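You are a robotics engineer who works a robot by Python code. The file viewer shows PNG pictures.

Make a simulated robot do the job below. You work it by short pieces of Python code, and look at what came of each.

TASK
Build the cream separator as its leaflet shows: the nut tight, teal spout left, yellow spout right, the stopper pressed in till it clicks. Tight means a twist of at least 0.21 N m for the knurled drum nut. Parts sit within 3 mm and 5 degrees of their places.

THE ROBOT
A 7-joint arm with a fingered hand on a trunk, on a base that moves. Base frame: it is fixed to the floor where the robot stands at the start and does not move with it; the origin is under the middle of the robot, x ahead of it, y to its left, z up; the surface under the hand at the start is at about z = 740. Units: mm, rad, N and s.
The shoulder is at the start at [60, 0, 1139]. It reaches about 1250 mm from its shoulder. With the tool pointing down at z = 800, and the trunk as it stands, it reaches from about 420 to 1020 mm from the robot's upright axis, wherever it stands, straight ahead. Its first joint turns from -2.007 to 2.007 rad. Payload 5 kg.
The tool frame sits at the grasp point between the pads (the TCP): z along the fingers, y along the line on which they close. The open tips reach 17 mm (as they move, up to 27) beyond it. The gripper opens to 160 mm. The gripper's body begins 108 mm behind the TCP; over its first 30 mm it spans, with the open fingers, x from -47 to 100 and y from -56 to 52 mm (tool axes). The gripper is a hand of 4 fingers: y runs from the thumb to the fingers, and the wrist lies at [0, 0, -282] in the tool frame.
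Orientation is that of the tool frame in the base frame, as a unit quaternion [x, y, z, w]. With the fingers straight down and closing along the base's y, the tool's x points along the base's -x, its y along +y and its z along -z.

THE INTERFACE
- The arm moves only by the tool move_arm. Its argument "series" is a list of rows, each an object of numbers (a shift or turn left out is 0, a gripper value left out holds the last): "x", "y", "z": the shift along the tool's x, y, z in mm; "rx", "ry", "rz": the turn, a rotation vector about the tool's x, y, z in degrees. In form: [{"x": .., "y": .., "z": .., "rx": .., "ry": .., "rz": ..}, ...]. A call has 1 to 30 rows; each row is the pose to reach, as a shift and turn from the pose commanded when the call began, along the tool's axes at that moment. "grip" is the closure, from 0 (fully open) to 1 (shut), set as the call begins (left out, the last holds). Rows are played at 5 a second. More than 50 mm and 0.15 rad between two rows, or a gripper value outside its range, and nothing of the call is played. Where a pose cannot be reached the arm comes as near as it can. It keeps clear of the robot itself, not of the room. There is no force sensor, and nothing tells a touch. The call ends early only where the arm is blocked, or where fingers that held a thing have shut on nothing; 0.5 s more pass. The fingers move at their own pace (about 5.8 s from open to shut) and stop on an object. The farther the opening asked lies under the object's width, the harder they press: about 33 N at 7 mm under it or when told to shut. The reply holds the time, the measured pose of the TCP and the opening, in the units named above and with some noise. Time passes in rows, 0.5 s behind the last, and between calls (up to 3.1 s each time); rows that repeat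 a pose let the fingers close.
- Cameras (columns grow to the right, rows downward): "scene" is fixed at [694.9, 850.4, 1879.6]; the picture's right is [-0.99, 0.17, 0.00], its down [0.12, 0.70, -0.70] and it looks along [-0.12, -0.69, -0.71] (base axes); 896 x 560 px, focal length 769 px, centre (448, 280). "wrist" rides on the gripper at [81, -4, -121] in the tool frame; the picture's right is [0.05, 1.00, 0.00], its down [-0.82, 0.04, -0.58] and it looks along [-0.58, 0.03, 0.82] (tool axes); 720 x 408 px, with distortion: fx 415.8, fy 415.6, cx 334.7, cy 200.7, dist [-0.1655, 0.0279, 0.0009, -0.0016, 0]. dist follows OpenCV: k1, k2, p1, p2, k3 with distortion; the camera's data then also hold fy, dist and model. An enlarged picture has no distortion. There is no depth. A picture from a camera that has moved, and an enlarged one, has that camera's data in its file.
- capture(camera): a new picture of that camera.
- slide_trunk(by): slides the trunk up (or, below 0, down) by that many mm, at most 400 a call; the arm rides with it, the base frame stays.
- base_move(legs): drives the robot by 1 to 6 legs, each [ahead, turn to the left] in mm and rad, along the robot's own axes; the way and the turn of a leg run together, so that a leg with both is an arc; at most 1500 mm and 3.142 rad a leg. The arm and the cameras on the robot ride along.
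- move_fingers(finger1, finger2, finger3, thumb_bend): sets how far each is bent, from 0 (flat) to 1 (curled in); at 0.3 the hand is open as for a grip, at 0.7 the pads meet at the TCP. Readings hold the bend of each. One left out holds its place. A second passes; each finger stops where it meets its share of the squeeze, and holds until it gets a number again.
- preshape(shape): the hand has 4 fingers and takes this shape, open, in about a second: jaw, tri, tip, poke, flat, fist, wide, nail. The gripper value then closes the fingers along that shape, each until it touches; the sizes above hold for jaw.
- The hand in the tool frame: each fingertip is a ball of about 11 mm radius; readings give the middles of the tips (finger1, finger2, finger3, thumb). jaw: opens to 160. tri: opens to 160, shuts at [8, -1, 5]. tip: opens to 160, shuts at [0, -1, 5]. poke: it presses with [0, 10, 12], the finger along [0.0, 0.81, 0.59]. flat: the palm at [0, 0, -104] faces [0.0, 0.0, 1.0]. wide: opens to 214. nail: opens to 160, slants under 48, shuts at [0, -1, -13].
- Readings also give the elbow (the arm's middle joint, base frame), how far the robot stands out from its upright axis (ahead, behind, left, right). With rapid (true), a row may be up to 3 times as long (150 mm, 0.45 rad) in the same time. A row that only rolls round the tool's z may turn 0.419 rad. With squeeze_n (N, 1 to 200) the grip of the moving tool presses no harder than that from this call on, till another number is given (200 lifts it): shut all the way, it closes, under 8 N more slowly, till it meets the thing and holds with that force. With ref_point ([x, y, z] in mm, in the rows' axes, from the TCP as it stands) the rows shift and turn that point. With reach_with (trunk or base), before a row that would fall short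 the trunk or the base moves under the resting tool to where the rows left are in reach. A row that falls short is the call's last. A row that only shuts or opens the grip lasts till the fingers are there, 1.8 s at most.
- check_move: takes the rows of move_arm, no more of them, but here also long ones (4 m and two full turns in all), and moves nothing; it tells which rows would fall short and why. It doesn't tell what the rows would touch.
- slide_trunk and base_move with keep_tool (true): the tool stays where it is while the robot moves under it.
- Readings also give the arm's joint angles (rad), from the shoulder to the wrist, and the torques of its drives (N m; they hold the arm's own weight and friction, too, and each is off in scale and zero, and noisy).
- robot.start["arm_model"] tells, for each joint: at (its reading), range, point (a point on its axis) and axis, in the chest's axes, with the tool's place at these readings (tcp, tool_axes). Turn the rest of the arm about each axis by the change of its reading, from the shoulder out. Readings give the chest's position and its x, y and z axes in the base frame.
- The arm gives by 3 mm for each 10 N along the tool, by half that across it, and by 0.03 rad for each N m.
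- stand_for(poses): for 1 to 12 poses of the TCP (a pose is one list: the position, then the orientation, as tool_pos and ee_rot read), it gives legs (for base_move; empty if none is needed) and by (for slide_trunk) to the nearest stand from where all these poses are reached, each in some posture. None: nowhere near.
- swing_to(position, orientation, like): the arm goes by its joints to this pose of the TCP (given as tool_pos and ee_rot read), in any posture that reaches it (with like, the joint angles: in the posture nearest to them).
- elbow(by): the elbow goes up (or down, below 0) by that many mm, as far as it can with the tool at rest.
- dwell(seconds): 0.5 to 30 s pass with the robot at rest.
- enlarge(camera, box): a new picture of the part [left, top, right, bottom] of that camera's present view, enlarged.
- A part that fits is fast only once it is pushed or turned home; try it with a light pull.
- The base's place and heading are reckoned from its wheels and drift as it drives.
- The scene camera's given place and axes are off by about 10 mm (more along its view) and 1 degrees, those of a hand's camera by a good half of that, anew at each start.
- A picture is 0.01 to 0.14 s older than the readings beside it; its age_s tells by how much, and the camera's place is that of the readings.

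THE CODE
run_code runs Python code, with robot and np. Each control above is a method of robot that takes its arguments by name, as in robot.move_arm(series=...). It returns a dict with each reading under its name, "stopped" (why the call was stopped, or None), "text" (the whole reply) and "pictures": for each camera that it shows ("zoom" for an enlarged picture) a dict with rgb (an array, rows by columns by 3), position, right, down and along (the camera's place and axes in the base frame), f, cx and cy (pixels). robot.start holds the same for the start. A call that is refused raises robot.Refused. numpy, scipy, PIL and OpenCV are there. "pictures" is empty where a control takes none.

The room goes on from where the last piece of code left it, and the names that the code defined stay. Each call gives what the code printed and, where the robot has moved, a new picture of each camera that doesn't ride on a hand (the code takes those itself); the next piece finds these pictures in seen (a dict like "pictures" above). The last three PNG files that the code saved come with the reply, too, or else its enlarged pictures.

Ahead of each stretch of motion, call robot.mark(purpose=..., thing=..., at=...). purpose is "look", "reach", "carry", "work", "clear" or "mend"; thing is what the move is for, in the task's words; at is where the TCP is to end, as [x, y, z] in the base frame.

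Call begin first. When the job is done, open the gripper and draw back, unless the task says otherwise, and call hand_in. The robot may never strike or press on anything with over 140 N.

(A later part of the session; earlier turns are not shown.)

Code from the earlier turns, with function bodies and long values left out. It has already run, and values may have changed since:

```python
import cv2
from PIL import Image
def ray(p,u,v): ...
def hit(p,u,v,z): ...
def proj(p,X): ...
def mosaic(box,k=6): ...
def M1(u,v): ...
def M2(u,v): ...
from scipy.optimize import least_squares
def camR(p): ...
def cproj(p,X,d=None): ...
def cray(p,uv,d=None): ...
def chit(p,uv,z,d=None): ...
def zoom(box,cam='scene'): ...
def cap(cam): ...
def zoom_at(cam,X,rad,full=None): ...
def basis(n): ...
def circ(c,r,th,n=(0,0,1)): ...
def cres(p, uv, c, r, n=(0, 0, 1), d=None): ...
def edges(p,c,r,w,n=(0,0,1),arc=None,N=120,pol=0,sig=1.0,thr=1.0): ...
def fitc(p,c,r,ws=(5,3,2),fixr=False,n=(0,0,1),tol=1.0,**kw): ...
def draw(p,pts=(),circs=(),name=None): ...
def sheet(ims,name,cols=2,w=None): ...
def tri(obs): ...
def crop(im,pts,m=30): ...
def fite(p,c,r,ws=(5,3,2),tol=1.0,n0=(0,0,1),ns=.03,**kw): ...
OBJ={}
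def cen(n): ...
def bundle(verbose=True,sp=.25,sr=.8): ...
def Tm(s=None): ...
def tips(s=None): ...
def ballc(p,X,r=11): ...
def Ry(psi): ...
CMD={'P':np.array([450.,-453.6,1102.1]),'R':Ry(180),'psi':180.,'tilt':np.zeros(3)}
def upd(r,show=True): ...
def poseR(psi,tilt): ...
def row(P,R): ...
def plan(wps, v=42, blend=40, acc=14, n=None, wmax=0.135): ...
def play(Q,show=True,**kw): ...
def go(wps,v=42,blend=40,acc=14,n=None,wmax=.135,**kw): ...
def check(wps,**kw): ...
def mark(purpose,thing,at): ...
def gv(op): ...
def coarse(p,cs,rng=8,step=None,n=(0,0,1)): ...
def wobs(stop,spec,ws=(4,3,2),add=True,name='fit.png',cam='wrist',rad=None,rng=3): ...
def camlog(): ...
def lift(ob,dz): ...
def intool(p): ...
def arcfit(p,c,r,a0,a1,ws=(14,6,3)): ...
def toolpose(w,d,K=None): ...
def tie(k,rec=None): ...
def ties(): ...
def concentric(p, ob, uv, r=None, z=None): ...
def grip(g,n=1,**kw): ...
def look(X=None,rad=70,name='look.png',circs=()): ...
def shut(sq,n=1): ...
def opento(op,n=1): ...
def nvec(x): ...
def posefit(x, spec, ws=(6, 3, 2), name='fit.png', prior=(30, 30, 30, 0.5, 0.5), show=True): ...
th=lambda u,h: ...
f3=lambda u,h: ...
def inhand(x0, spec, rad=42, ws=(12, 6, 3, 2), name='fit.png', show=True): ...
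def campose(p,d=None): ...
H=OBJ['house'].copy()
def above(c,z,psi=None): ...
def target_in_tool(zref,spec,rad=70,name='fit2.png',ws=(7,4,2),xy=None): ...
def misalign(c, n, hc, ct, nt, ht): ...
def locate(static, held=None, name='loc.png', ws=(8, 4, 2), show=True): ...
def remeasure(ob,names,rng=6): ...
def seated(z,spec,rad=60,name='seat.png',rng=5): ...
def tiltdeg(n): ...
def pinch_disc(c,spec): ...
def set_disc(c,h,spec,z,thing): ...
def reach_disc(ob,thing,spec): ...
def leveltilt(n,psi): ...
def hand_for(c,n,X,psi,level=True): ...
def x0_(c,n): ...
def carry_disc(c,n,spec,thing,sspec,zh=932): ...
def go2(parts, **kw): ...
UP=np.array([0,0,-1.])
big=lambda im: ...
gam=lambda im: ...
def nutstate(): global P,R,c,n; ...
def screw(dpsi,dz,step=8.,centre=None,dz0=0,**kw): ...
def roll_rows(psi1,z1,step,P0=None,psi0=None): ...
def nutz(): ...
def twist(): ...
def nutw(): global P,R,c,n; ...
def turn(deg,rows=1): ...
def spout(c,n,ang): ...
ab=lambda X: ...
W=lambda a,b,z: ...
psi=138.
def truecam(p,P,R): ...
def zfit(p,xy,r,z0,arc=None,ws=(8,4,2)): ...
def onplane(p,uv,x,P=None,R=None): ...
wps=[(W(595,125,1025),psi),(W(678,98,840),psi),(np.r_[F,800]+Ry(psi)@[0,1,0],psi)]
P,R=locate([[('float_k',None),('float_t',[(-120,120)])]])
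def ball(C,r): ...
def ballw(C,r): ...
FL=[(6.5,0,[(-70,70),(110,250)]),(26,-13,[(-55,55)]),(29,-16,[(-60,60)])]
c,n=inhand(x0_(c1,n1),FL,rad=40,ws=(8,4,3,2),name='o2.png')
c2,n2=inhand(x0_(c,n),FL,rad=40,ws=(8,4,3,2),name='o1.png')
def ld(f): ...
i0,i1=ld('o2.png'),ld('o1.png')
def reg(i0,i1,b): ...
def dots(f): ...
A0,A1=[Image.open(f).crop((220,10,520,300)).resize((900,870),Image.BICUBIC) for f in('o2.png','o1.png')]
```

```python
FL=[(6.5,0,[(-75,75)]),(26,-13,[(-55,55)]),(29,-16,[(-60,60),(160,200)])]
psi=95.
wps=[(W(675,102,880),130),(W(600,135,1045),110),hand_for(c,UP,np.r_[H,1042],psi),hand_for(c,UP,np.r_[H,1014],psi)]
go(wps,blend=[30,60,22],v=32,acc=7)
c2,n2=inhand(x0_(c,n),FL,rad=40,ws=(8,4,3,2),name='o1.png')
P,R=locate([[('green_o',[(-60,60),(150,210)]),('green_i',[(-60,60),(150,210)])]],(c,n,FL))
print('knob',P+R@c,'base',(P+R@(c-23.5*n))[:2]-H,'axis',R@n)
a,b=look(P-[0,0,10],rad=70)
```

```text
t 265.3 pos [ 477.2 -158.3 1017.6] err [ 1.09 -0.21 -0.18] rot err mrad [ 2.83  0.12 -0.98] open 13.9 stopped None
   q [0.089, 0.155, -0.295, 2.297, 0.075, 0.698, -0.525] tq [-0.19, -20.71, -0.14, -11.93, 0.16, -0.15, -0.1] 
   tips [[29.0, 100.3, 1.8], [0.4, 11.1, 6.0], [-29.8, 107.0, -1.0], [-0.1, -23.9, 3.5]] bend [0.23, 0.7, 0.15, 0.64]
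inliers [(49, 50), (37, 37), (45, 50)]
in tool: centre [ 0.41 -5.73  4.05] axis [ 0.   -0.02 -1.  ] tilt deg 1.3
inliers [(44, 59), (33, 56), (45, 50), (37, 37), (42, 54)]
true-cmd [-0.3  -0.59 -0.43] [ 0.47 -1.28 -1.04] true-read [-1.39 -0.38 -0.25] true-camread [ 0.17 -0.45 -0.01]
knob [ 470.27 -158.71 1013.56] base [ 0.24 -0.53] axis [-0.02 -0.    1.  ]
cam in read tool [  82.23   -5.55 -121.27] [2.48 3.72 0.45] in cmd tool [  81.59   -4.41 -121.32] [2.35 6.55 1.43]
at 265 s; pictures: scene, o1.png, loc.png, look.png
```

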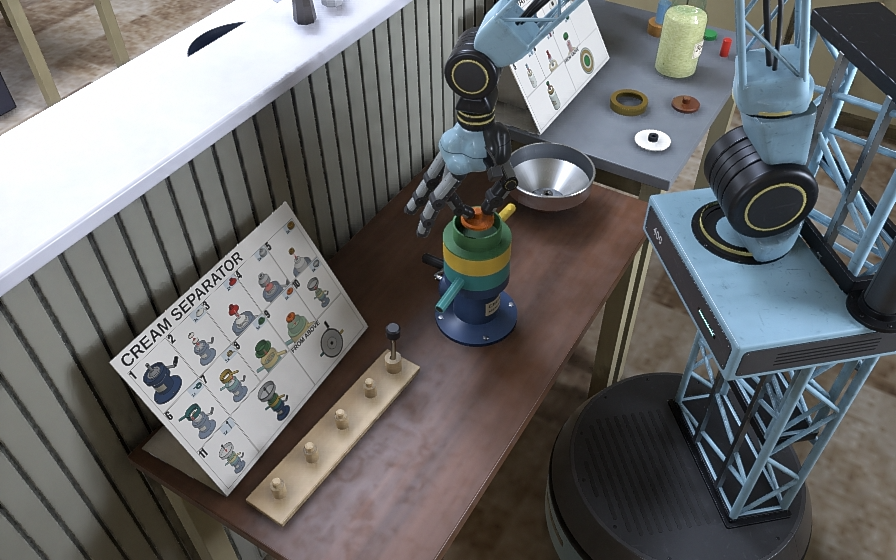

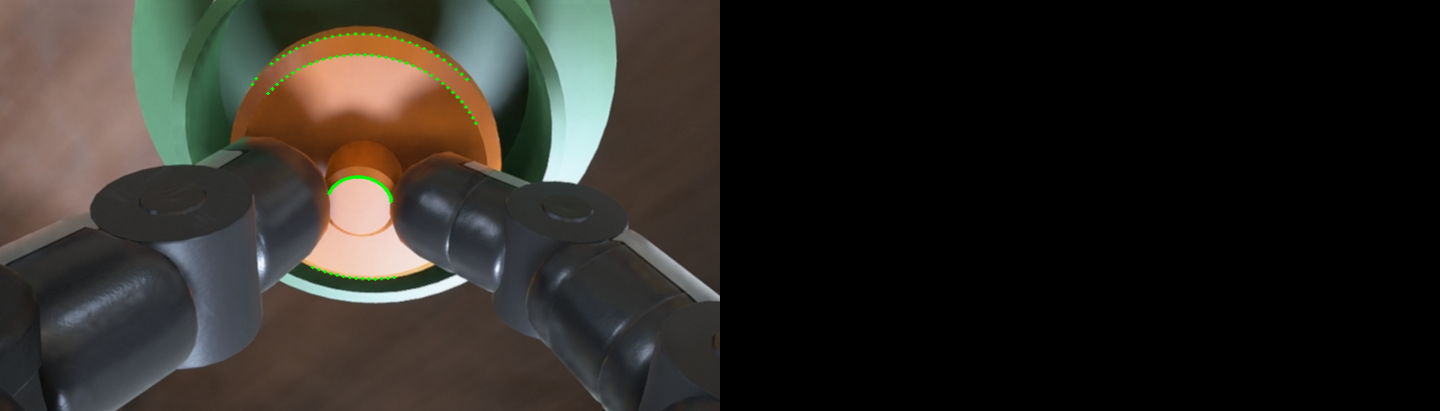

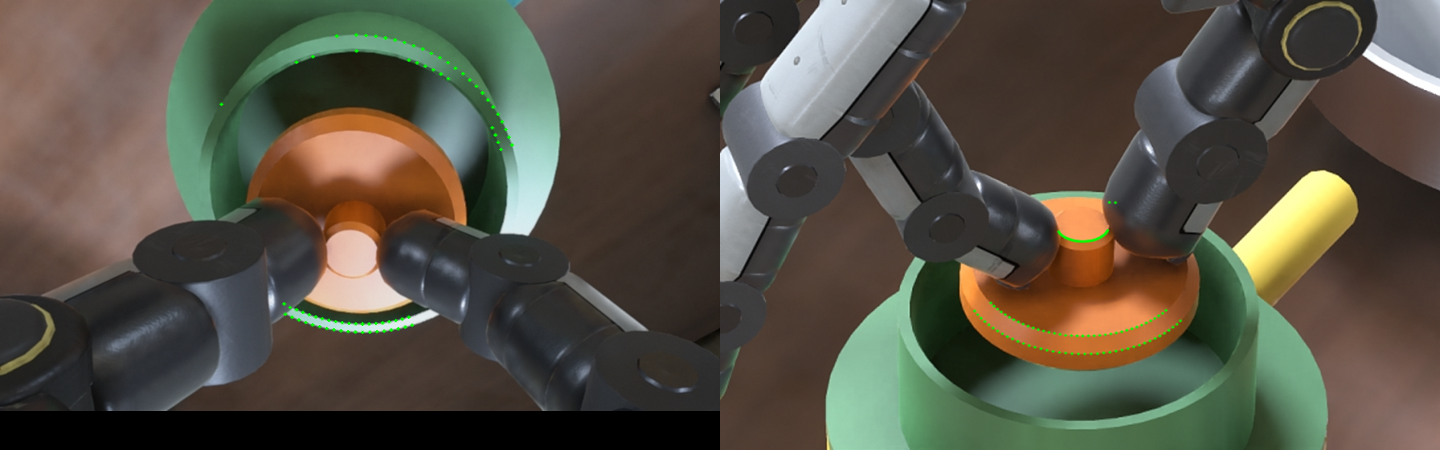

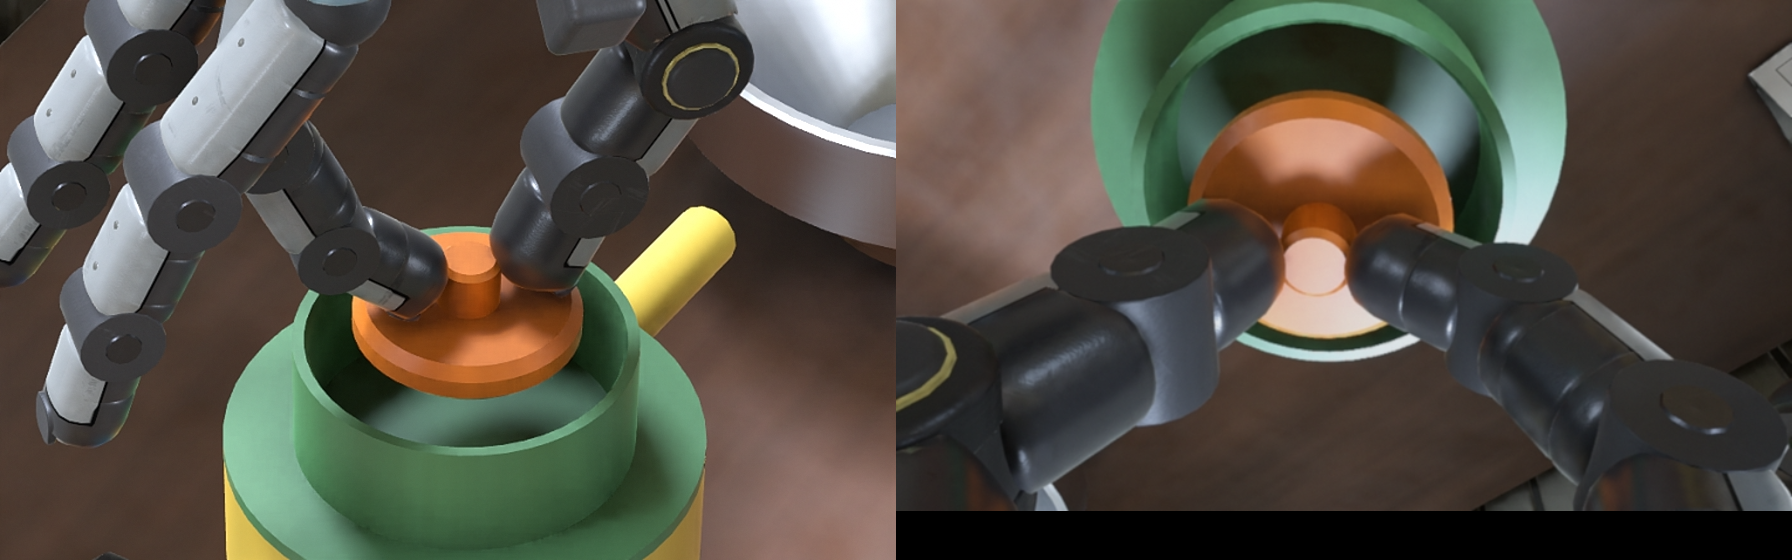

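```python
bt=intool(b)
def tri(ua,ub):
    o1,v1=cray(a,ua);o1=R.T@(o1-P);v1=R.T@v1;o2,v2=cray(bt,np.array(ub)*720/896)
    t=np.linalg.lstsq(np.c_[v1,-v2],o2-o1,rcond=None)[0];return o1+v1*t[0],o2+v2*t[1]
fd=tri((339,260),(1520-896,268));td=tri((600,196),(1131-896,260));print(fd,td)
print(onplane(a,(339,260),10.5,P,R),onplane(a,(600,196),13,P,R))
print('finger knuckle edge',onplane(a,(299,256),10,P,R),'thumb knuckle edge',onplane(a,(649,190),12.5,P,R))
fd=np.mean(fd,0)[1:];td=np.mean(td,0)[1:]
def segd(p,a_,b_):
    t=np.clip((p-a_)@(b_-a_)/((b_-a_)@(b_-a_)),0,1);return np.linalg.norm(p-a_-t*(b_-a_))
base=(c2-23.5*n2)[1:]
for tl in(0,2,4,6,8):
    t_=np.radians(tl);ey=np.array([np.cos(t_),np.sin(t_)]);up=np.array([np.sin(t_),-np.cos(t_)])
    for gap in(0,2,4,6):
        rf=base+40.3*ey+(32.4-gap)*up;rt=base-40.3*ey+(32.4-gap)*up
        print(tl,gap,'finger %.1f thumb %.1f'%(segd(rf,np.array([11.6,5.6]),fd)-11,segd(rt,np.array([-23.9,3.8]),td)-13),end=' | ')
    print()
```

```text
(array([ 11.44,  31.44, -13.11]), array([ 11.86,  31.03, -12.76])) (array([ 14.6 , -34.17, -20.79]), array([ 14.63, -34.39, -20.84]))
[ 10.5   31.18 -12.29] [ 13.   -34.73 -19.39]
finger knuckle edge [ 10.    41.17 -15.49] thumb knuckle edge [ 12.5  -47.58 -17.96]
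0 0 finger -2.5 thumb 3.5 | 0 2 finger -1.0 thumb 4.3 | 0 4 finger 0.4 thumb 5.1 | 0 6 finger 1.9 thumb 5.9 | 
2 0 finger -0.7 thumb 1.9 | 2 2 finger 0.7 thumb 2.8 | 2 4 finger 2.1 thumb 3.6 | 2 6 finger 3.5 thumb 4.5 | 
4 0 finger 1.1 thumb 0.3 | 4 2 finger 2.5 thumb 1.2 | 4 4 finger 3.8 thumb 2.1 | 4 6 finger 5.2 thumb 3.0 | 
6 0 finger 2.9 thumb -1.3 | 6 2 finger 4.2 thumb -0.4 | 6 4 finger 5.5 thumb 0.6 | 6 6 finger 6.8 thumb 1.5 | 
8 0 finger 4.7 thumb -3.0 | 8 2 finger 5.9 thumb -2.0 | 8 4 finger 7.2 thumb -1.0 | 8 6 finger 8.4 thumb 0.0 |
at 265 s; pictures: none, as the robot has not moved
```

```python
c,n=c2,n2;cb=c-23.5*n
tl=leveltilt(np.array([0,np.sin(np.radians(2)),-np.cos(np.radians(2))]),psi);Rn=poseR(psi,tl);print(Rn.T@[0,0,1],Rn@n)
T=np.r_[H+[.4,.2],958.6]-Rn@cb
go([(T+[0,0,14],psi,tl),(T,psi,tl)],v=7,acc=3,blend=4)
c2,n2=inhand(x0_(c,n),FL,rad=40,ws=(8,4,3,2),name='o1.png')
P,R=locate([[('green_o',[(-60,60),(150,210)]),('green_i',[(-60,60),(150,210)])]])
print('knob',P+R@c,'base',(P+R@cb)-np.r_[H,955.2],'axis',R@n)
a,b=look(P-[0,0,0],rad=70)
```

```text
[-0.    0.03 -1.  ] [-0.06 -0.    1.  ]
t 266.9 pos [ 475.5 -158.4  987. ] err [ 0.28 -0.51  0.69] rot err mrad [-5.87  2.08  0.4 ] open 14.3 stopped None
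   q [0.106, 0.197, -0.283, 2.344, 0.117, 0.583, -0.569] tq [-0.2, -21.62, -0.05, -10.56, 0.23, -0.31, -0.12] 
   tips [[29.0, 100.3, 1.8], [0.3, 10.1, 4.7], [-29.8, 107.0, -1.0], [-0.1, -23.9, 3.5]] bend [0.23, 0.7, 0.15, 0.64]
inliers [(49, 50), (37, 37), (53, 54)]
in tool: centre [ 0.13 -5.96  4.61] axis [-0.01 -0.04 -1.  ] tilt deg 2.4
inliers [(57, 60), (38, 55)]
true-cmd [-0.26 -0.75 -0.99] [-6.01  2.34  0.41] true-read [-0.54 -0.24 -1.68] true-camread [-0.49 -0.61  0.38]
knob [ 469.35 -158.75  981.08] base [ 0.08 -0.72  2.42] axis [-0.06  0.    1.  ]
cam in read tool [  82.36   -4.3  -119.47] [ 1.37  4.09 -0.61] in cmd tool [  82.5    -3.79 -119.69] [ 3.95 -1.56 -1.2 ]
at 267 s; pictures: scene, o1.png, loc.png, look.png
```

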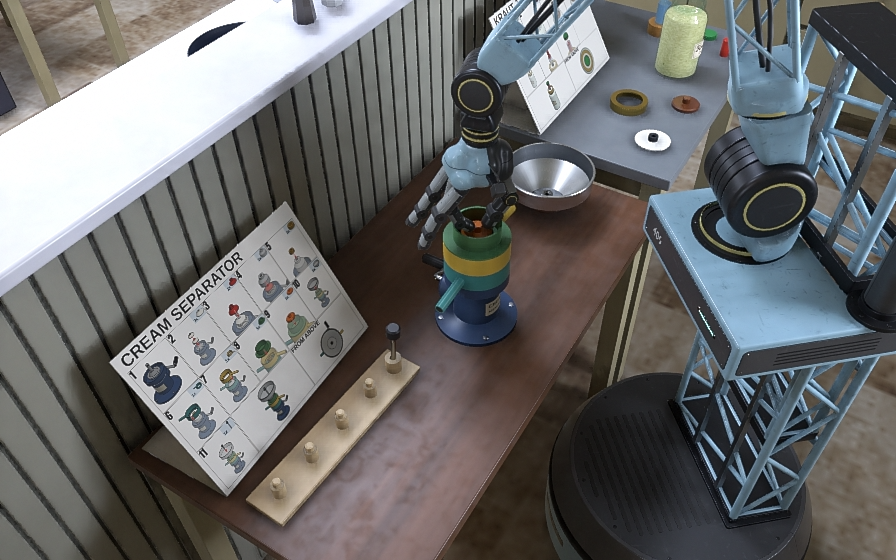

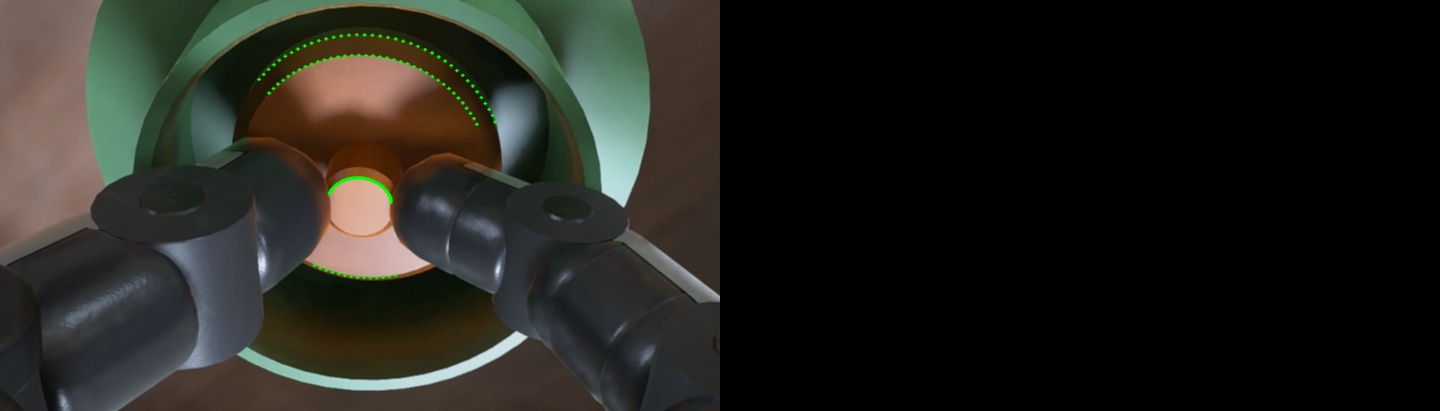

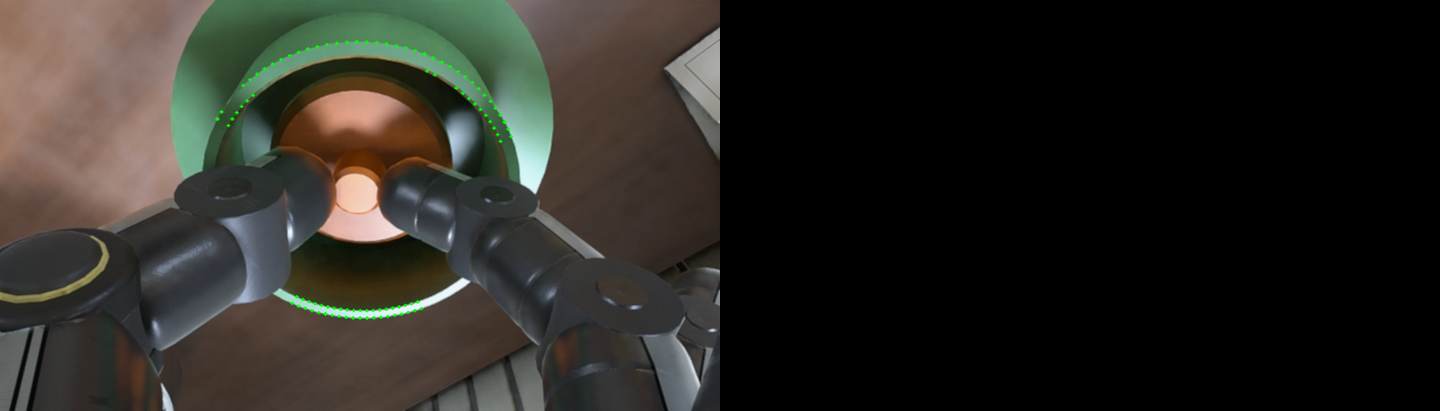

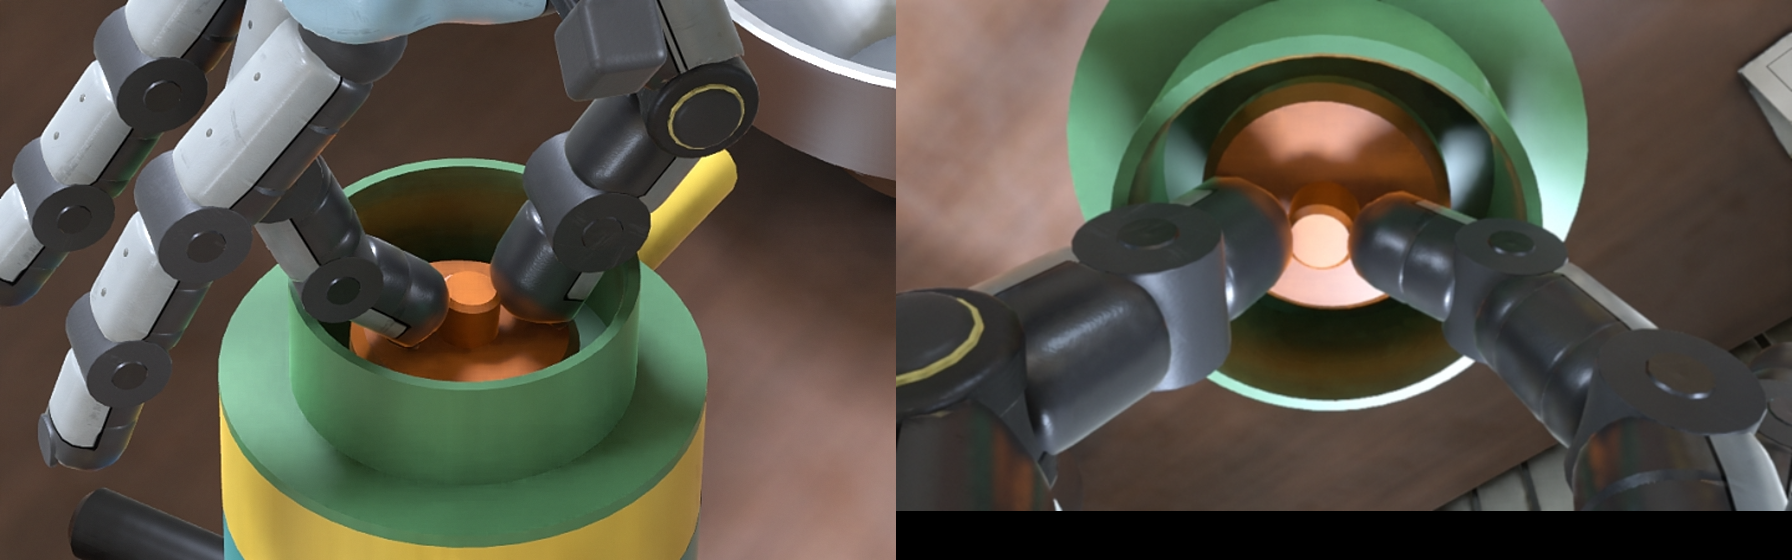

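```python
mark('clear','orange float',np.r_[CMD['P'][:2],1035])
upd(robot.move_fingers(finger2=.682,thumb_bend=.618))
c2,n2=inhand(x0_(c+[0,0,2],n*0+[0,.035,-1]),FL,rad=40,ws=(12,6,3,2),name='o1.png')
P,R=locate([[('green_o',[(-60,60),(150,210)]),('green_i',[(-60,60),(150,210)])]])
print('knob',P+R@c2-np.r_[H,0],'axis',R@n2)
a,b=look(P,rad=70)
```

```text
t 268.2 pos [ 475.4 -157.9  987.1] err [ 0.18 -0.01  0.79] rot err mrad [-5.87  2.08  0.4 ] open 119.2 stopped None
   q [0.106, 0.195, -0.283, 2.342, 0.117, 0.583, -0.569] tq [-0.87, -20.78, -0.77, -10.99, 0.13, -0.11, -0.12] 
   tips [[29.0, 100.3, 1.8], [-0.1, 13.4, 6.6], [-29.8, 107.0, -1.0], [-0.6, -30.0, 3.8]] bend [0.23, 0.69, 0.15, 0.61]
inliers [(50, 50), (37, 37), (54, 54)]
in tool: centre [-0.12 -7.42  7.12] axis [-0.02  0.03 -1.  ] tilt deg 2.0
inliers [(59, 59), (36, 54)]
true-cmd [ 1.43 -0.68 -0.33] [-6.09  2.27  0.41] true-read [ 1.25 -0.67 -1.11] true-camread [ 0.93 -0.51  0.52]
knob [ -1.06  -1.25 978.63] axis [-0.   -0.01  1.  ]
cam in read tool [  81.83   -4.03 -119.86] [ 0.65  3.82 -0.3 ] in cmd tool [  82.48   -3.57 -120.19] [ 3.23 -1.83 -0.88]
at 268 s; pictures: scene, o1.png, loc.png, look.png
```

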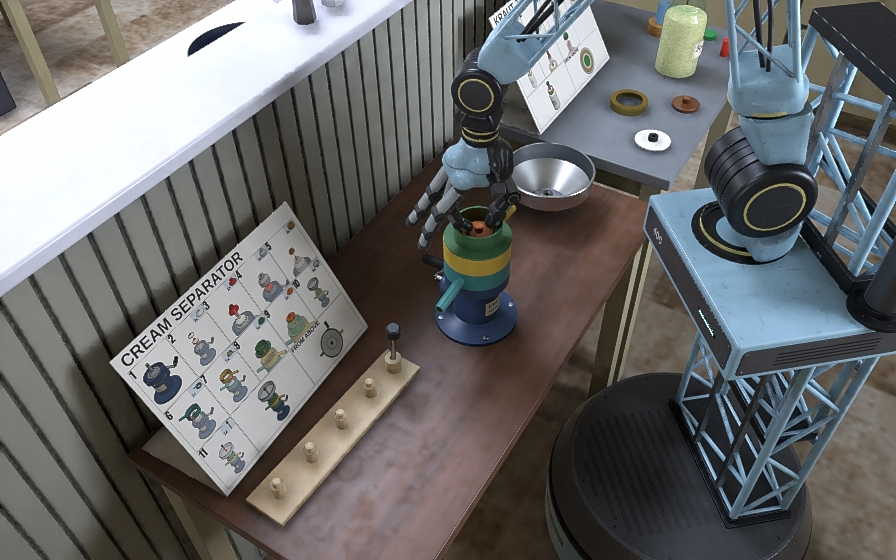

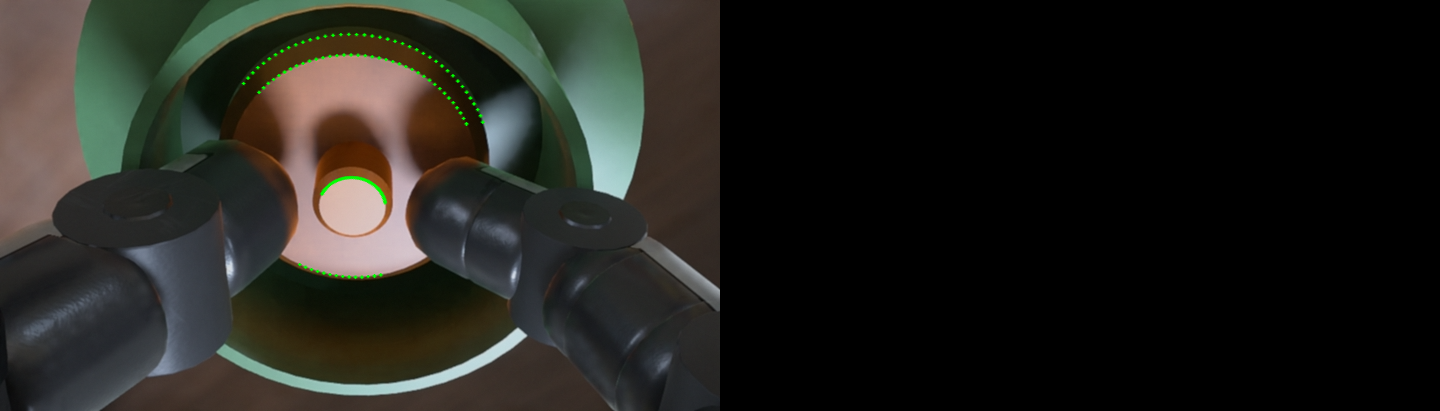

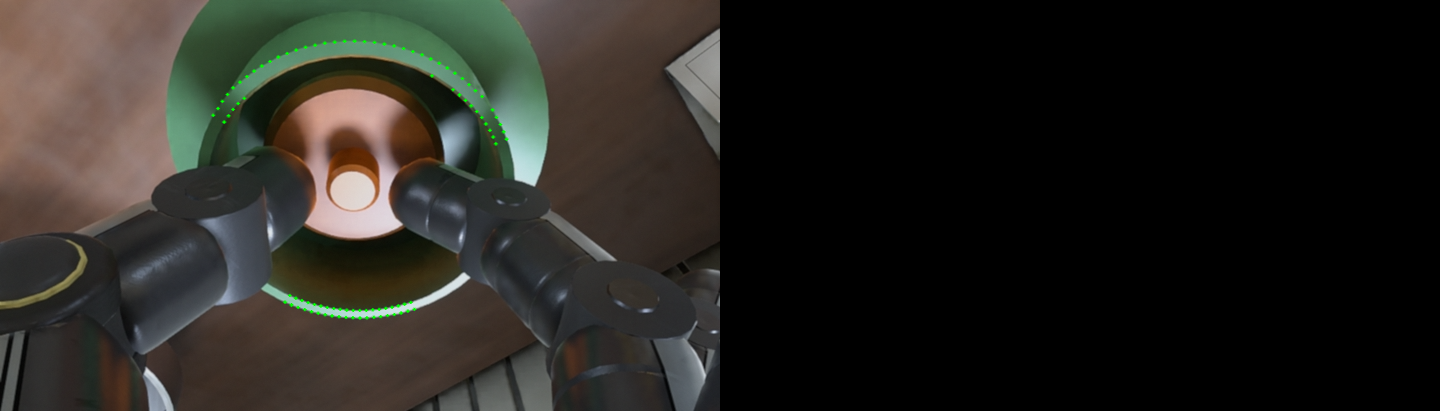

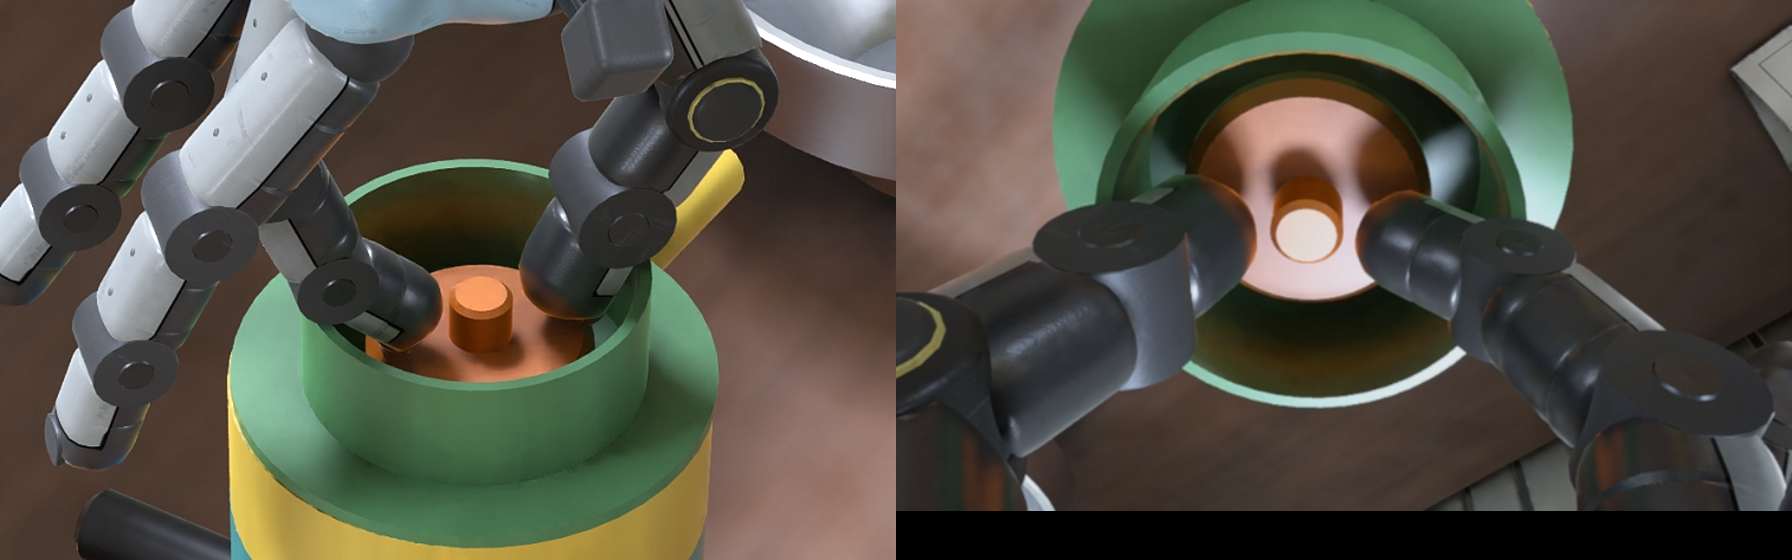

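```python
def xyfit(p,xy,z,spec,ws=(10,5,3,2),ret=False):
    xy=np.array(xy,float)
    for wd in ws:
        E=[edges(p,np.r_[xy,z+h],r,wd,arc=arc) for r,h,arc in spec]
        f=lambda x:[cres(p,uv,np.r_[x,z+h],r) for (r,h,arc),uv in zip(spec,E)]
        for sc in(wd/2,.5):xy=least_squares(lambda x:np.concatenate(f(x)),xy,loss='cauchy',f_scale=sc).x
    e=f(xy);print('   off',xy-H,[(int((abs(k)<1).sum()),len(k)) for k in e]);return xy,[uv[abs(k)<1] for uv,k in zip(E,e)]
def stack(zf=978.7,name='o1.png'):
    p=zoom_at('scene',np.r_[H,950],85);pts=[];out={}
    for nm,z,sp,x0 in[('green',987.7,[(44,0,[(-50,70),(150,200)]),(40.85,0,[(-50,70),(150,200)])],H),('float',zf,[(6.5,0,None)],H+[-2,-1]),('yel',951.8,[(62,0,[(-80,80)])],H),('teal',914.1,[(62,0,[(-80,80)])],H)]:
        print(nm,end='');out[nm],q=xyfit(p,x0,z,sp,ws=(6,3,2));pts+=q
    draw(p,pts,name=name);return out
o=stack();OBJ['green']=o['green']
P,R=locate([[('green_o',[(-60,60),(150,210)]),('green_i',[(150,210)])]])
print('knob',P+R@c2-np.r_[H,0],'axis',R@n2)
```

```text
green   off [-0.92 -0.09] [(55, 57), (55, 57)]
float   off [-2.76 -1.92] [(120, 120)]
yel   off [-0.79 -0.02] [(46, 54)]
teal   off [0.03 0.09] [(54, 54)]
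inliers [(59, 59), (20, 20)]
true-cmd [ 0.01 -0.69 -0.32] [-5.73  2.18  0.41] true-read [-0.17 -0.68 -1.11] true-camread [-0.48 -0.52  0.53]
knob [ -2.48  -1.25 978.63] axis [-0.   -0.01  1.  ]
at 268 s; pictures: o1.png, loc.png
```

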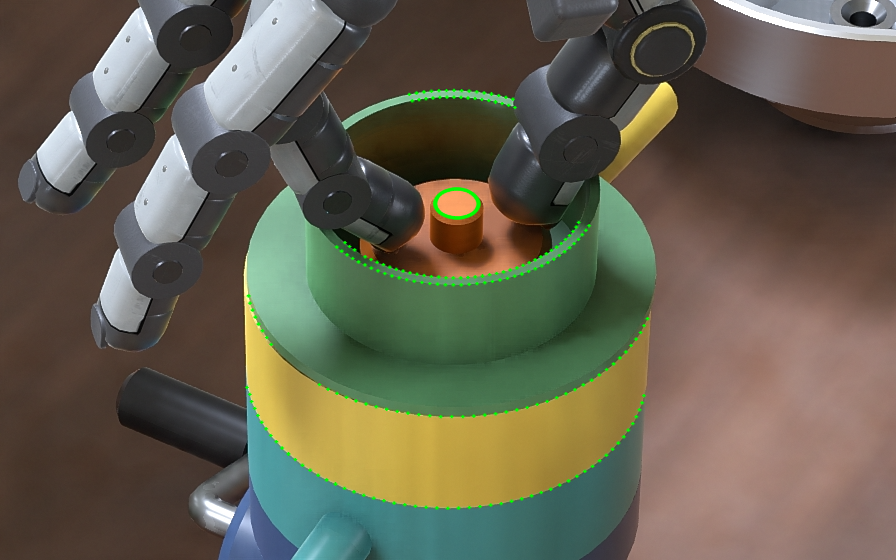

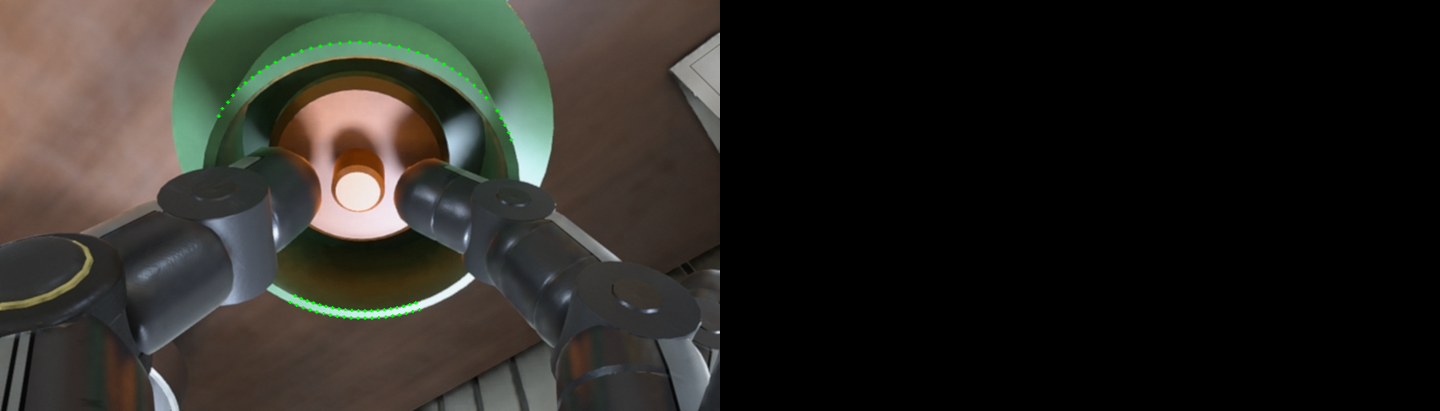

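```python
mark('mend','orange float',CMD['P']+[.7,1.5,0])
upd(robot.move_fingers(finger2=.692,thumb_bend=.646))
c2,n2=inhand(x0_(c2+[0,1,0],n2),FL,rad=40,ws=(12,6,3,2),name='o2.png')
o=stack();OBJ['green']=o['green']
P,R=locate([[('green_o',[(-60,60),(150,210)]),('green_i',[(150,210)])]])
print('knob',P+R@c2-np.r_[H,0],'axis',R@n2)
```

```text
t 269.5 pos [ 475.2 -157.9  986.9] err [-0.02 -0.01  0.59] rot err mrad [-5.87  2.08  0.4 ] open 112.6 stopped None
   q [0.108, 0.195, -0.283, 2.344, 0.117, 0.583, -0.569] tq [-0.54, -20.34, 0.44, -11.52, 0.21, -0.11, -0.12] 
   tips [[29.0, 100.3, 1.8], [-0.1, 13.4, 6.6], [-29.8, 107.0, -1.0], [-0.5, -23.6, 4.0]] bend [0.23, 0.69, 0.15, 0.64]
inliers [(50, 50), (37, 37), (54, 54)]
in tool: centre [-0.34 -4.3   7.02] axis [-0.02  0.03 -1.  ] tilt deg 2.0
green   off [-0.93 -0.12] [(55, 57), (54, 57)]
float   off [ 0.08 -1.88] [(120, 120)]
yel   off [-0.83 -0.04] [(45, 54)]
teal   off [0.16 0.09] [(54, 54)]
inliers [(56, 59), (20, 20)]
true-cmd [-0.3  -0.71 -0.57] [-5.59  2.13  0.41] true-read [-0.28 -0.7  -1.16] true-camread [-0.54 -0.55  0.48]
knob [  0.33  -1.21 978.59] axis [-0.   -0.01  1.  ]
at 269 s; pictures: scene, o2.png, o1.png, loc.png
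```

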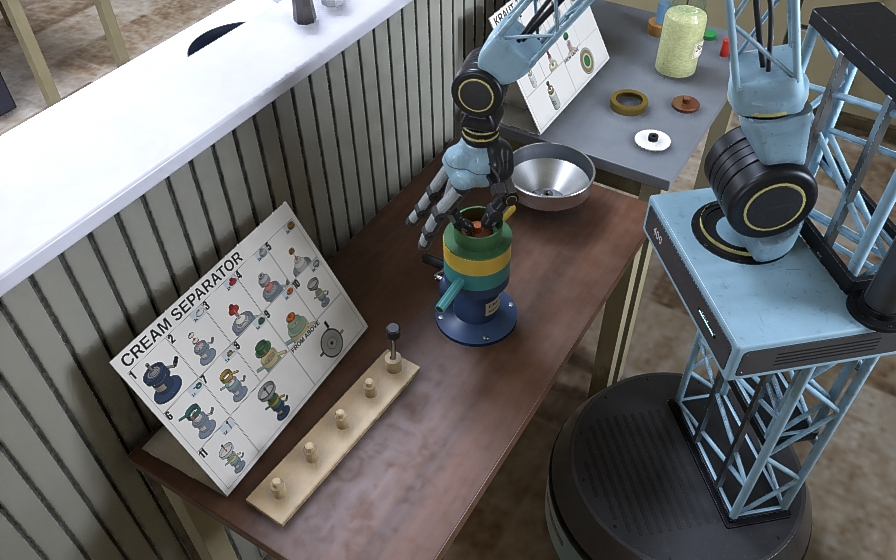

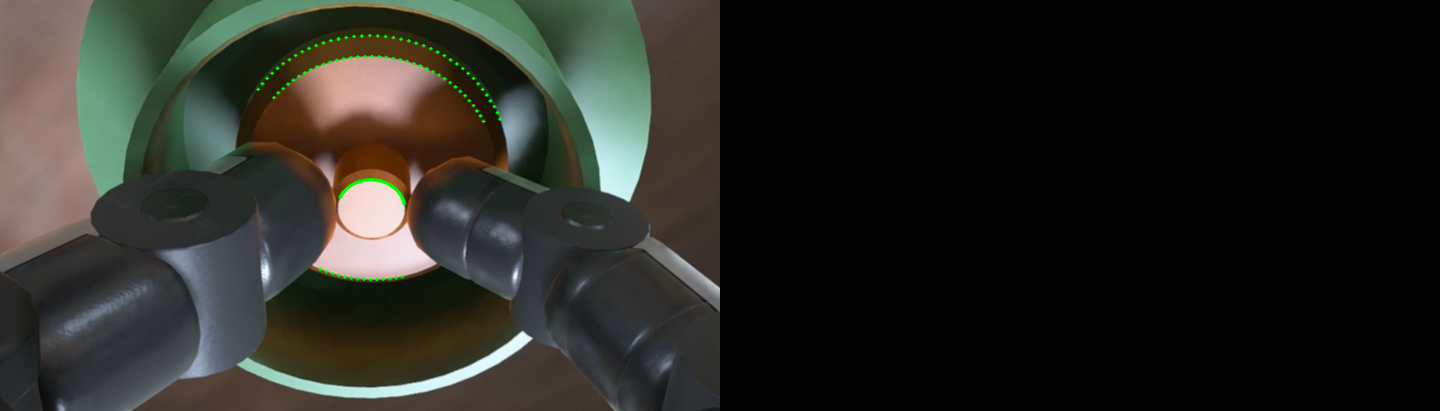

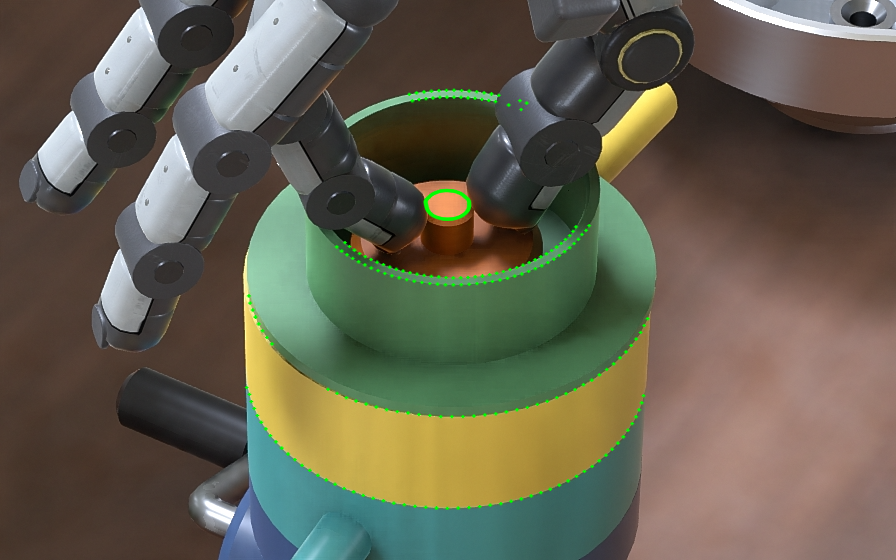

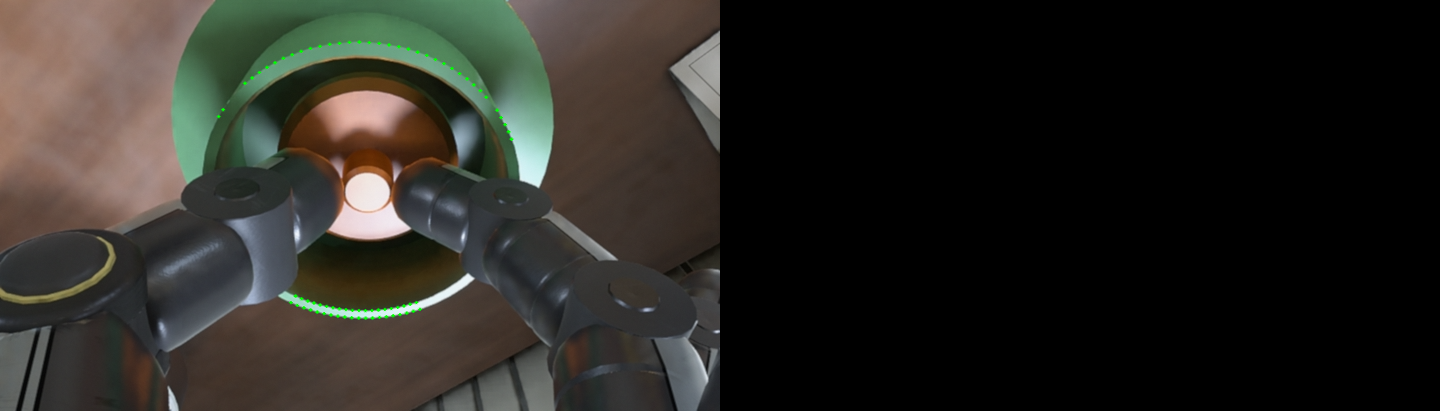

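```python
go([(CMD['P']+[-.6,1.6,0],psi)],v=1,acc=1)
c2,n2=inhand(x0_(c2,n2),FL,rad=40,ws=(8,4,3,2),name='o2.png')
o=stack();OBJ['green']=o['green']
P,R=locate([[('green_o',[(-60,60),(150,210)]),('green_i',[(150,210)])]])
print('knob',P+R@c2-np.r_[H,0],'axis',R@n2)
```

```text
t 270.3 pos [ 473.7 -156.9  984.9] err [-0.92 -0.61 -1.41] rot err mrad [-5.87  2.08  0.4 ] open 114.1 stopped None
   q [0.105, 0.194, -0.283, 2.346, 0.115, 0.581, -0.565] tq [-0.82, -21.56, -0.68, -10.87, 0.06, -0.26, -0.15] 
   tips [[29.0, 100.3, 1.8], [0.5, 11.5, 6.3], [-29.8, 107.0, -1.0], [0.0, -25.2, 3.6]] bend [0.23, 0.69, 0.15, 0.64]
inliers [(50, 50), (37, 37), (54, 54)]
in tool: centre [-0.42 -5.56  6.97] axis [-0.02  0.03 -1.  ] tilt deg 2.0
green   off [-1.04 -0.14] [(57, 57), (55, 57)]
float   off [-2.01 -0.82] [(116, 120)]
yel   off [-0.98 -0.08] [(44, 54)]
teal   off [0.06 0.07] [(54, 54)]
inliers [(57, 59), (20, 20)]
true-cmd [-0.58 -1.04 -0.53] [-5.6   2.21  0.41] true-read [ 0.34 -0.43  0.88] true-camread [-0.19 -1.1  -0.28]
knob [ -1.8   -0.14 978.64] axis [-0.   -0.01  1.  ]
at 270 s; pictures: scene, o2.png, o1.png, loc.png
```

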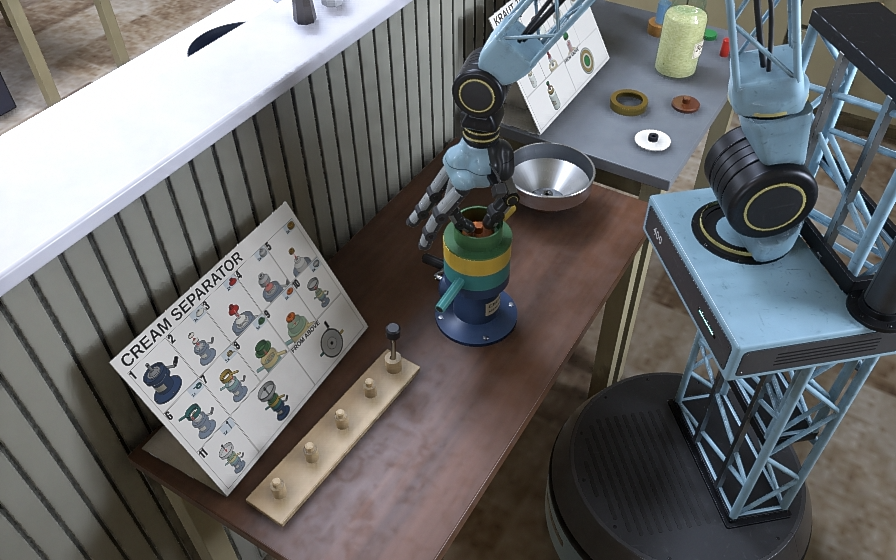

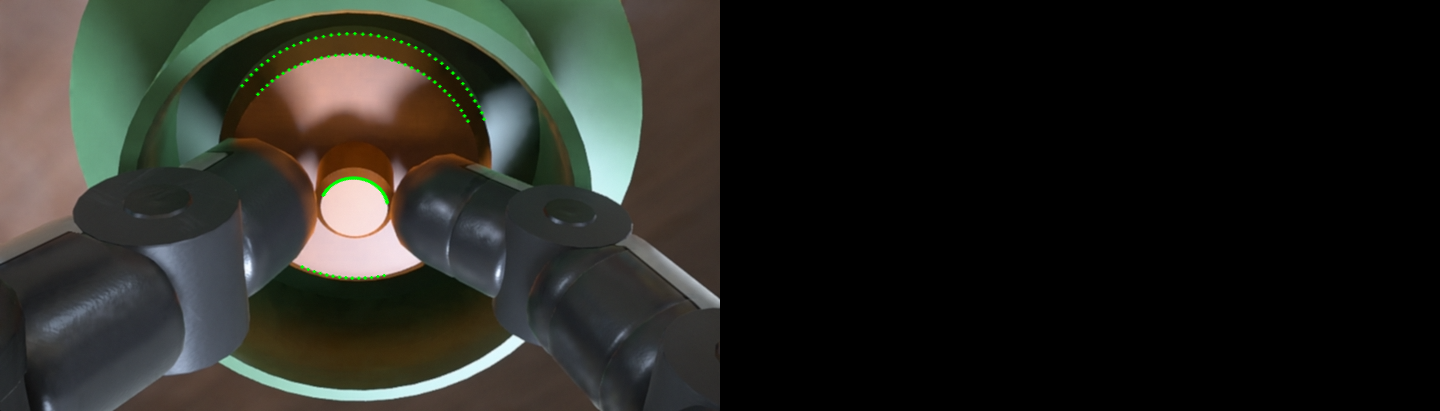

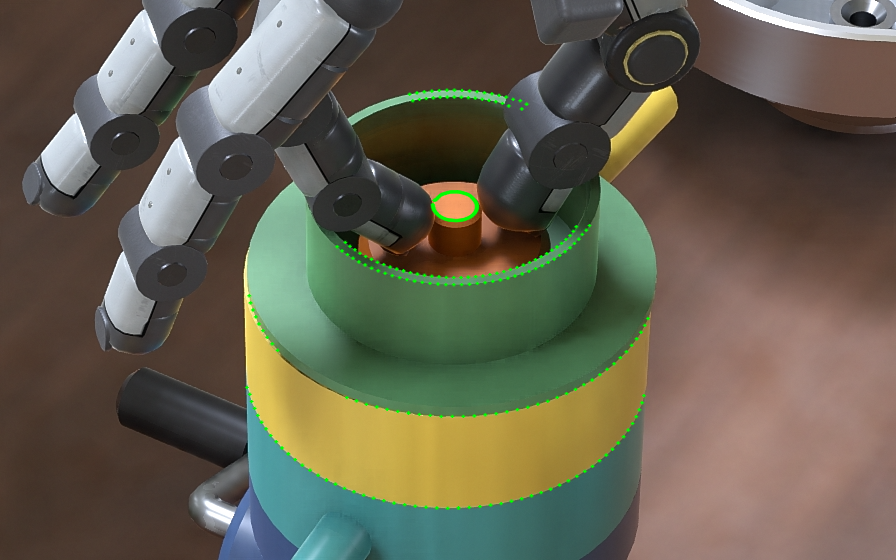

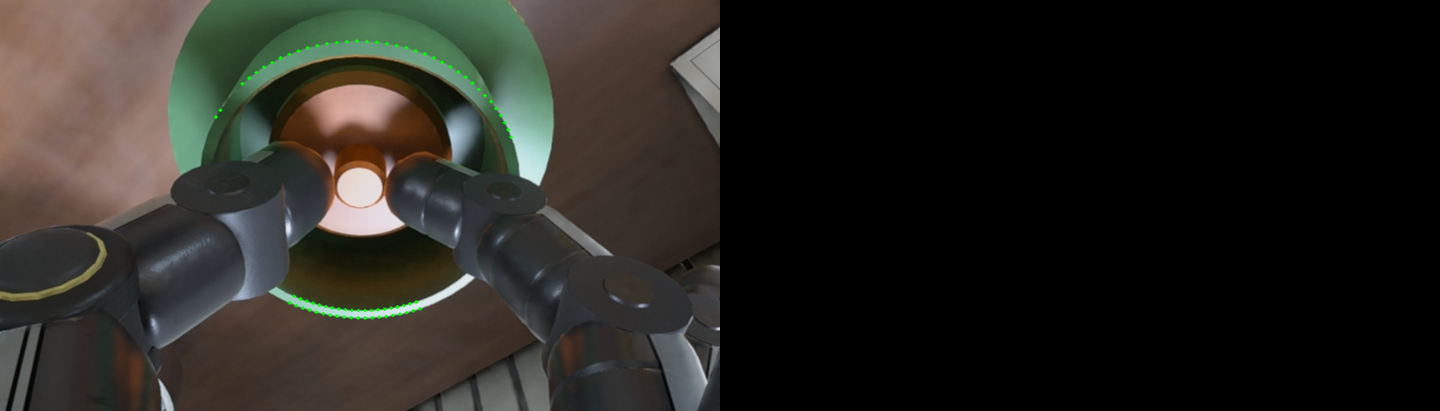

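```python
go([(CMD['P']+[1.6,.3,0],psi)],v=1,acc=1)
mark('clear','orange float',np.r_[CMD['P'][:2],1040])
upd(robot.move_fingers(thumb_bend=.632))
o=stack()
go([(CMD['P']+[.3,0,8],psi),(np.r_[CMD['P'][:2],1040],psi,np.zeros(3))],v=18,acc=5,blend=3)
o=stack();OBJ['green']=o['green']
P,R=locate([[('green_o',[(-100,100)]),('green_i',[(-100,100)])]])
pw=truecam(zoom_at('wrist',np.r_[H,970],45),P,R)
xy,pts=xyfit(pw,o['float'],978.7,[(6.5,0,None),(26,-13,[(70,130),(230,290)])]);draw(pw,pts,name='o2.png');
```

```text
t 271.0 pos [ 475.4 -156.9  985.9] err [-0.82 -0.91 -0.41] rot err mrad [-5.87  2.08  0.4 ] open 114.0 stopped None
   q [0.103, 0.195, -0.283, 2.344, 0.115, 0.583, -0.562] tq [-0.89, -21.71, 0.07, -11.31, 0.23, -0.31, -0.17] 
   tips [[29.0, 100.3, 1.8], [0.5, 13.4, 6.2], [-29.8, 107.0, -1.0], [0.0, -25.2, 3.6]] bend [0.23, 0.69, 0.15, 0.64]
t 271.9 pos [ 475.4 -156.8  985.8] err [-0.82 -0.81 -0.51] rot err mrad [-5.87  2.08  0.4 ] open 115.8 stopped None
   q [0.103, 0.195, -0.283, 2.344, 0.117, 0.581, -0.564] tq [-2.17, -20.43, -0.52, -11.2, 0.05, -0.11, -0.18] 
   tips [[29.0, 100.3, 1.8], [-0.3, 12.0, 6.1], [-29.8, 107.0, -1.0], [0.0, -27.1, 4.3]] bend [0.23, 0.69, 0.15, 0.63]
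green   off [-1.04 -0.14] [(56, 57), (56, 57)]
float   off [-1.07 -0.43] [(120, 120)]
yel   off [-0.96 -0.07] [(44, 54)]
teal   off [0.06 0.07] [(54, 54)]
t 273.9 pos [ 474.4 -156.1 1040.5] err [-1.82 -0.11  0.5 ] rot err mrad [ 0.25 -5.65  3.32] open 115.8 stopped None
   q [0.082, 0.115, -0.291, 2.285, 0.052, 0.744, -0.501] tq [-1.5, -19.35, -0.04, -13.28, 0.35, -0.3, -0.11] 
   tips [[29.0, 100.3, 1.8], [-0.6, 13.5, 6.2], [-29.8, 107.0, -1.0], [0.0, -27.1, 4.3]] bend [0.23, 0.69, 0.15, 0.63]
green   off [-1.02 -0.13] [(55, 56), (55, 56)]
float   off [-1.11 -0.45] [(120, 120)]
yel   off [-1.   -0.11] [(51, 53)]
teal   off [0.06 0.06] [(54, 54)]
inliers [(62, 63), (52, 57)]
true-cmd [-0.55 -0.01 -0.87] [ 0.2  -5.67  3.34] true-read [ 1.27  0.1  -1.37] true-camread [-0.3  -0.83  0.37]
   off [-0.87  0.23] [(120, 120), (24, 40)]
at 274 s; pictures: scene, o1.png, loc.png, o2.png
```

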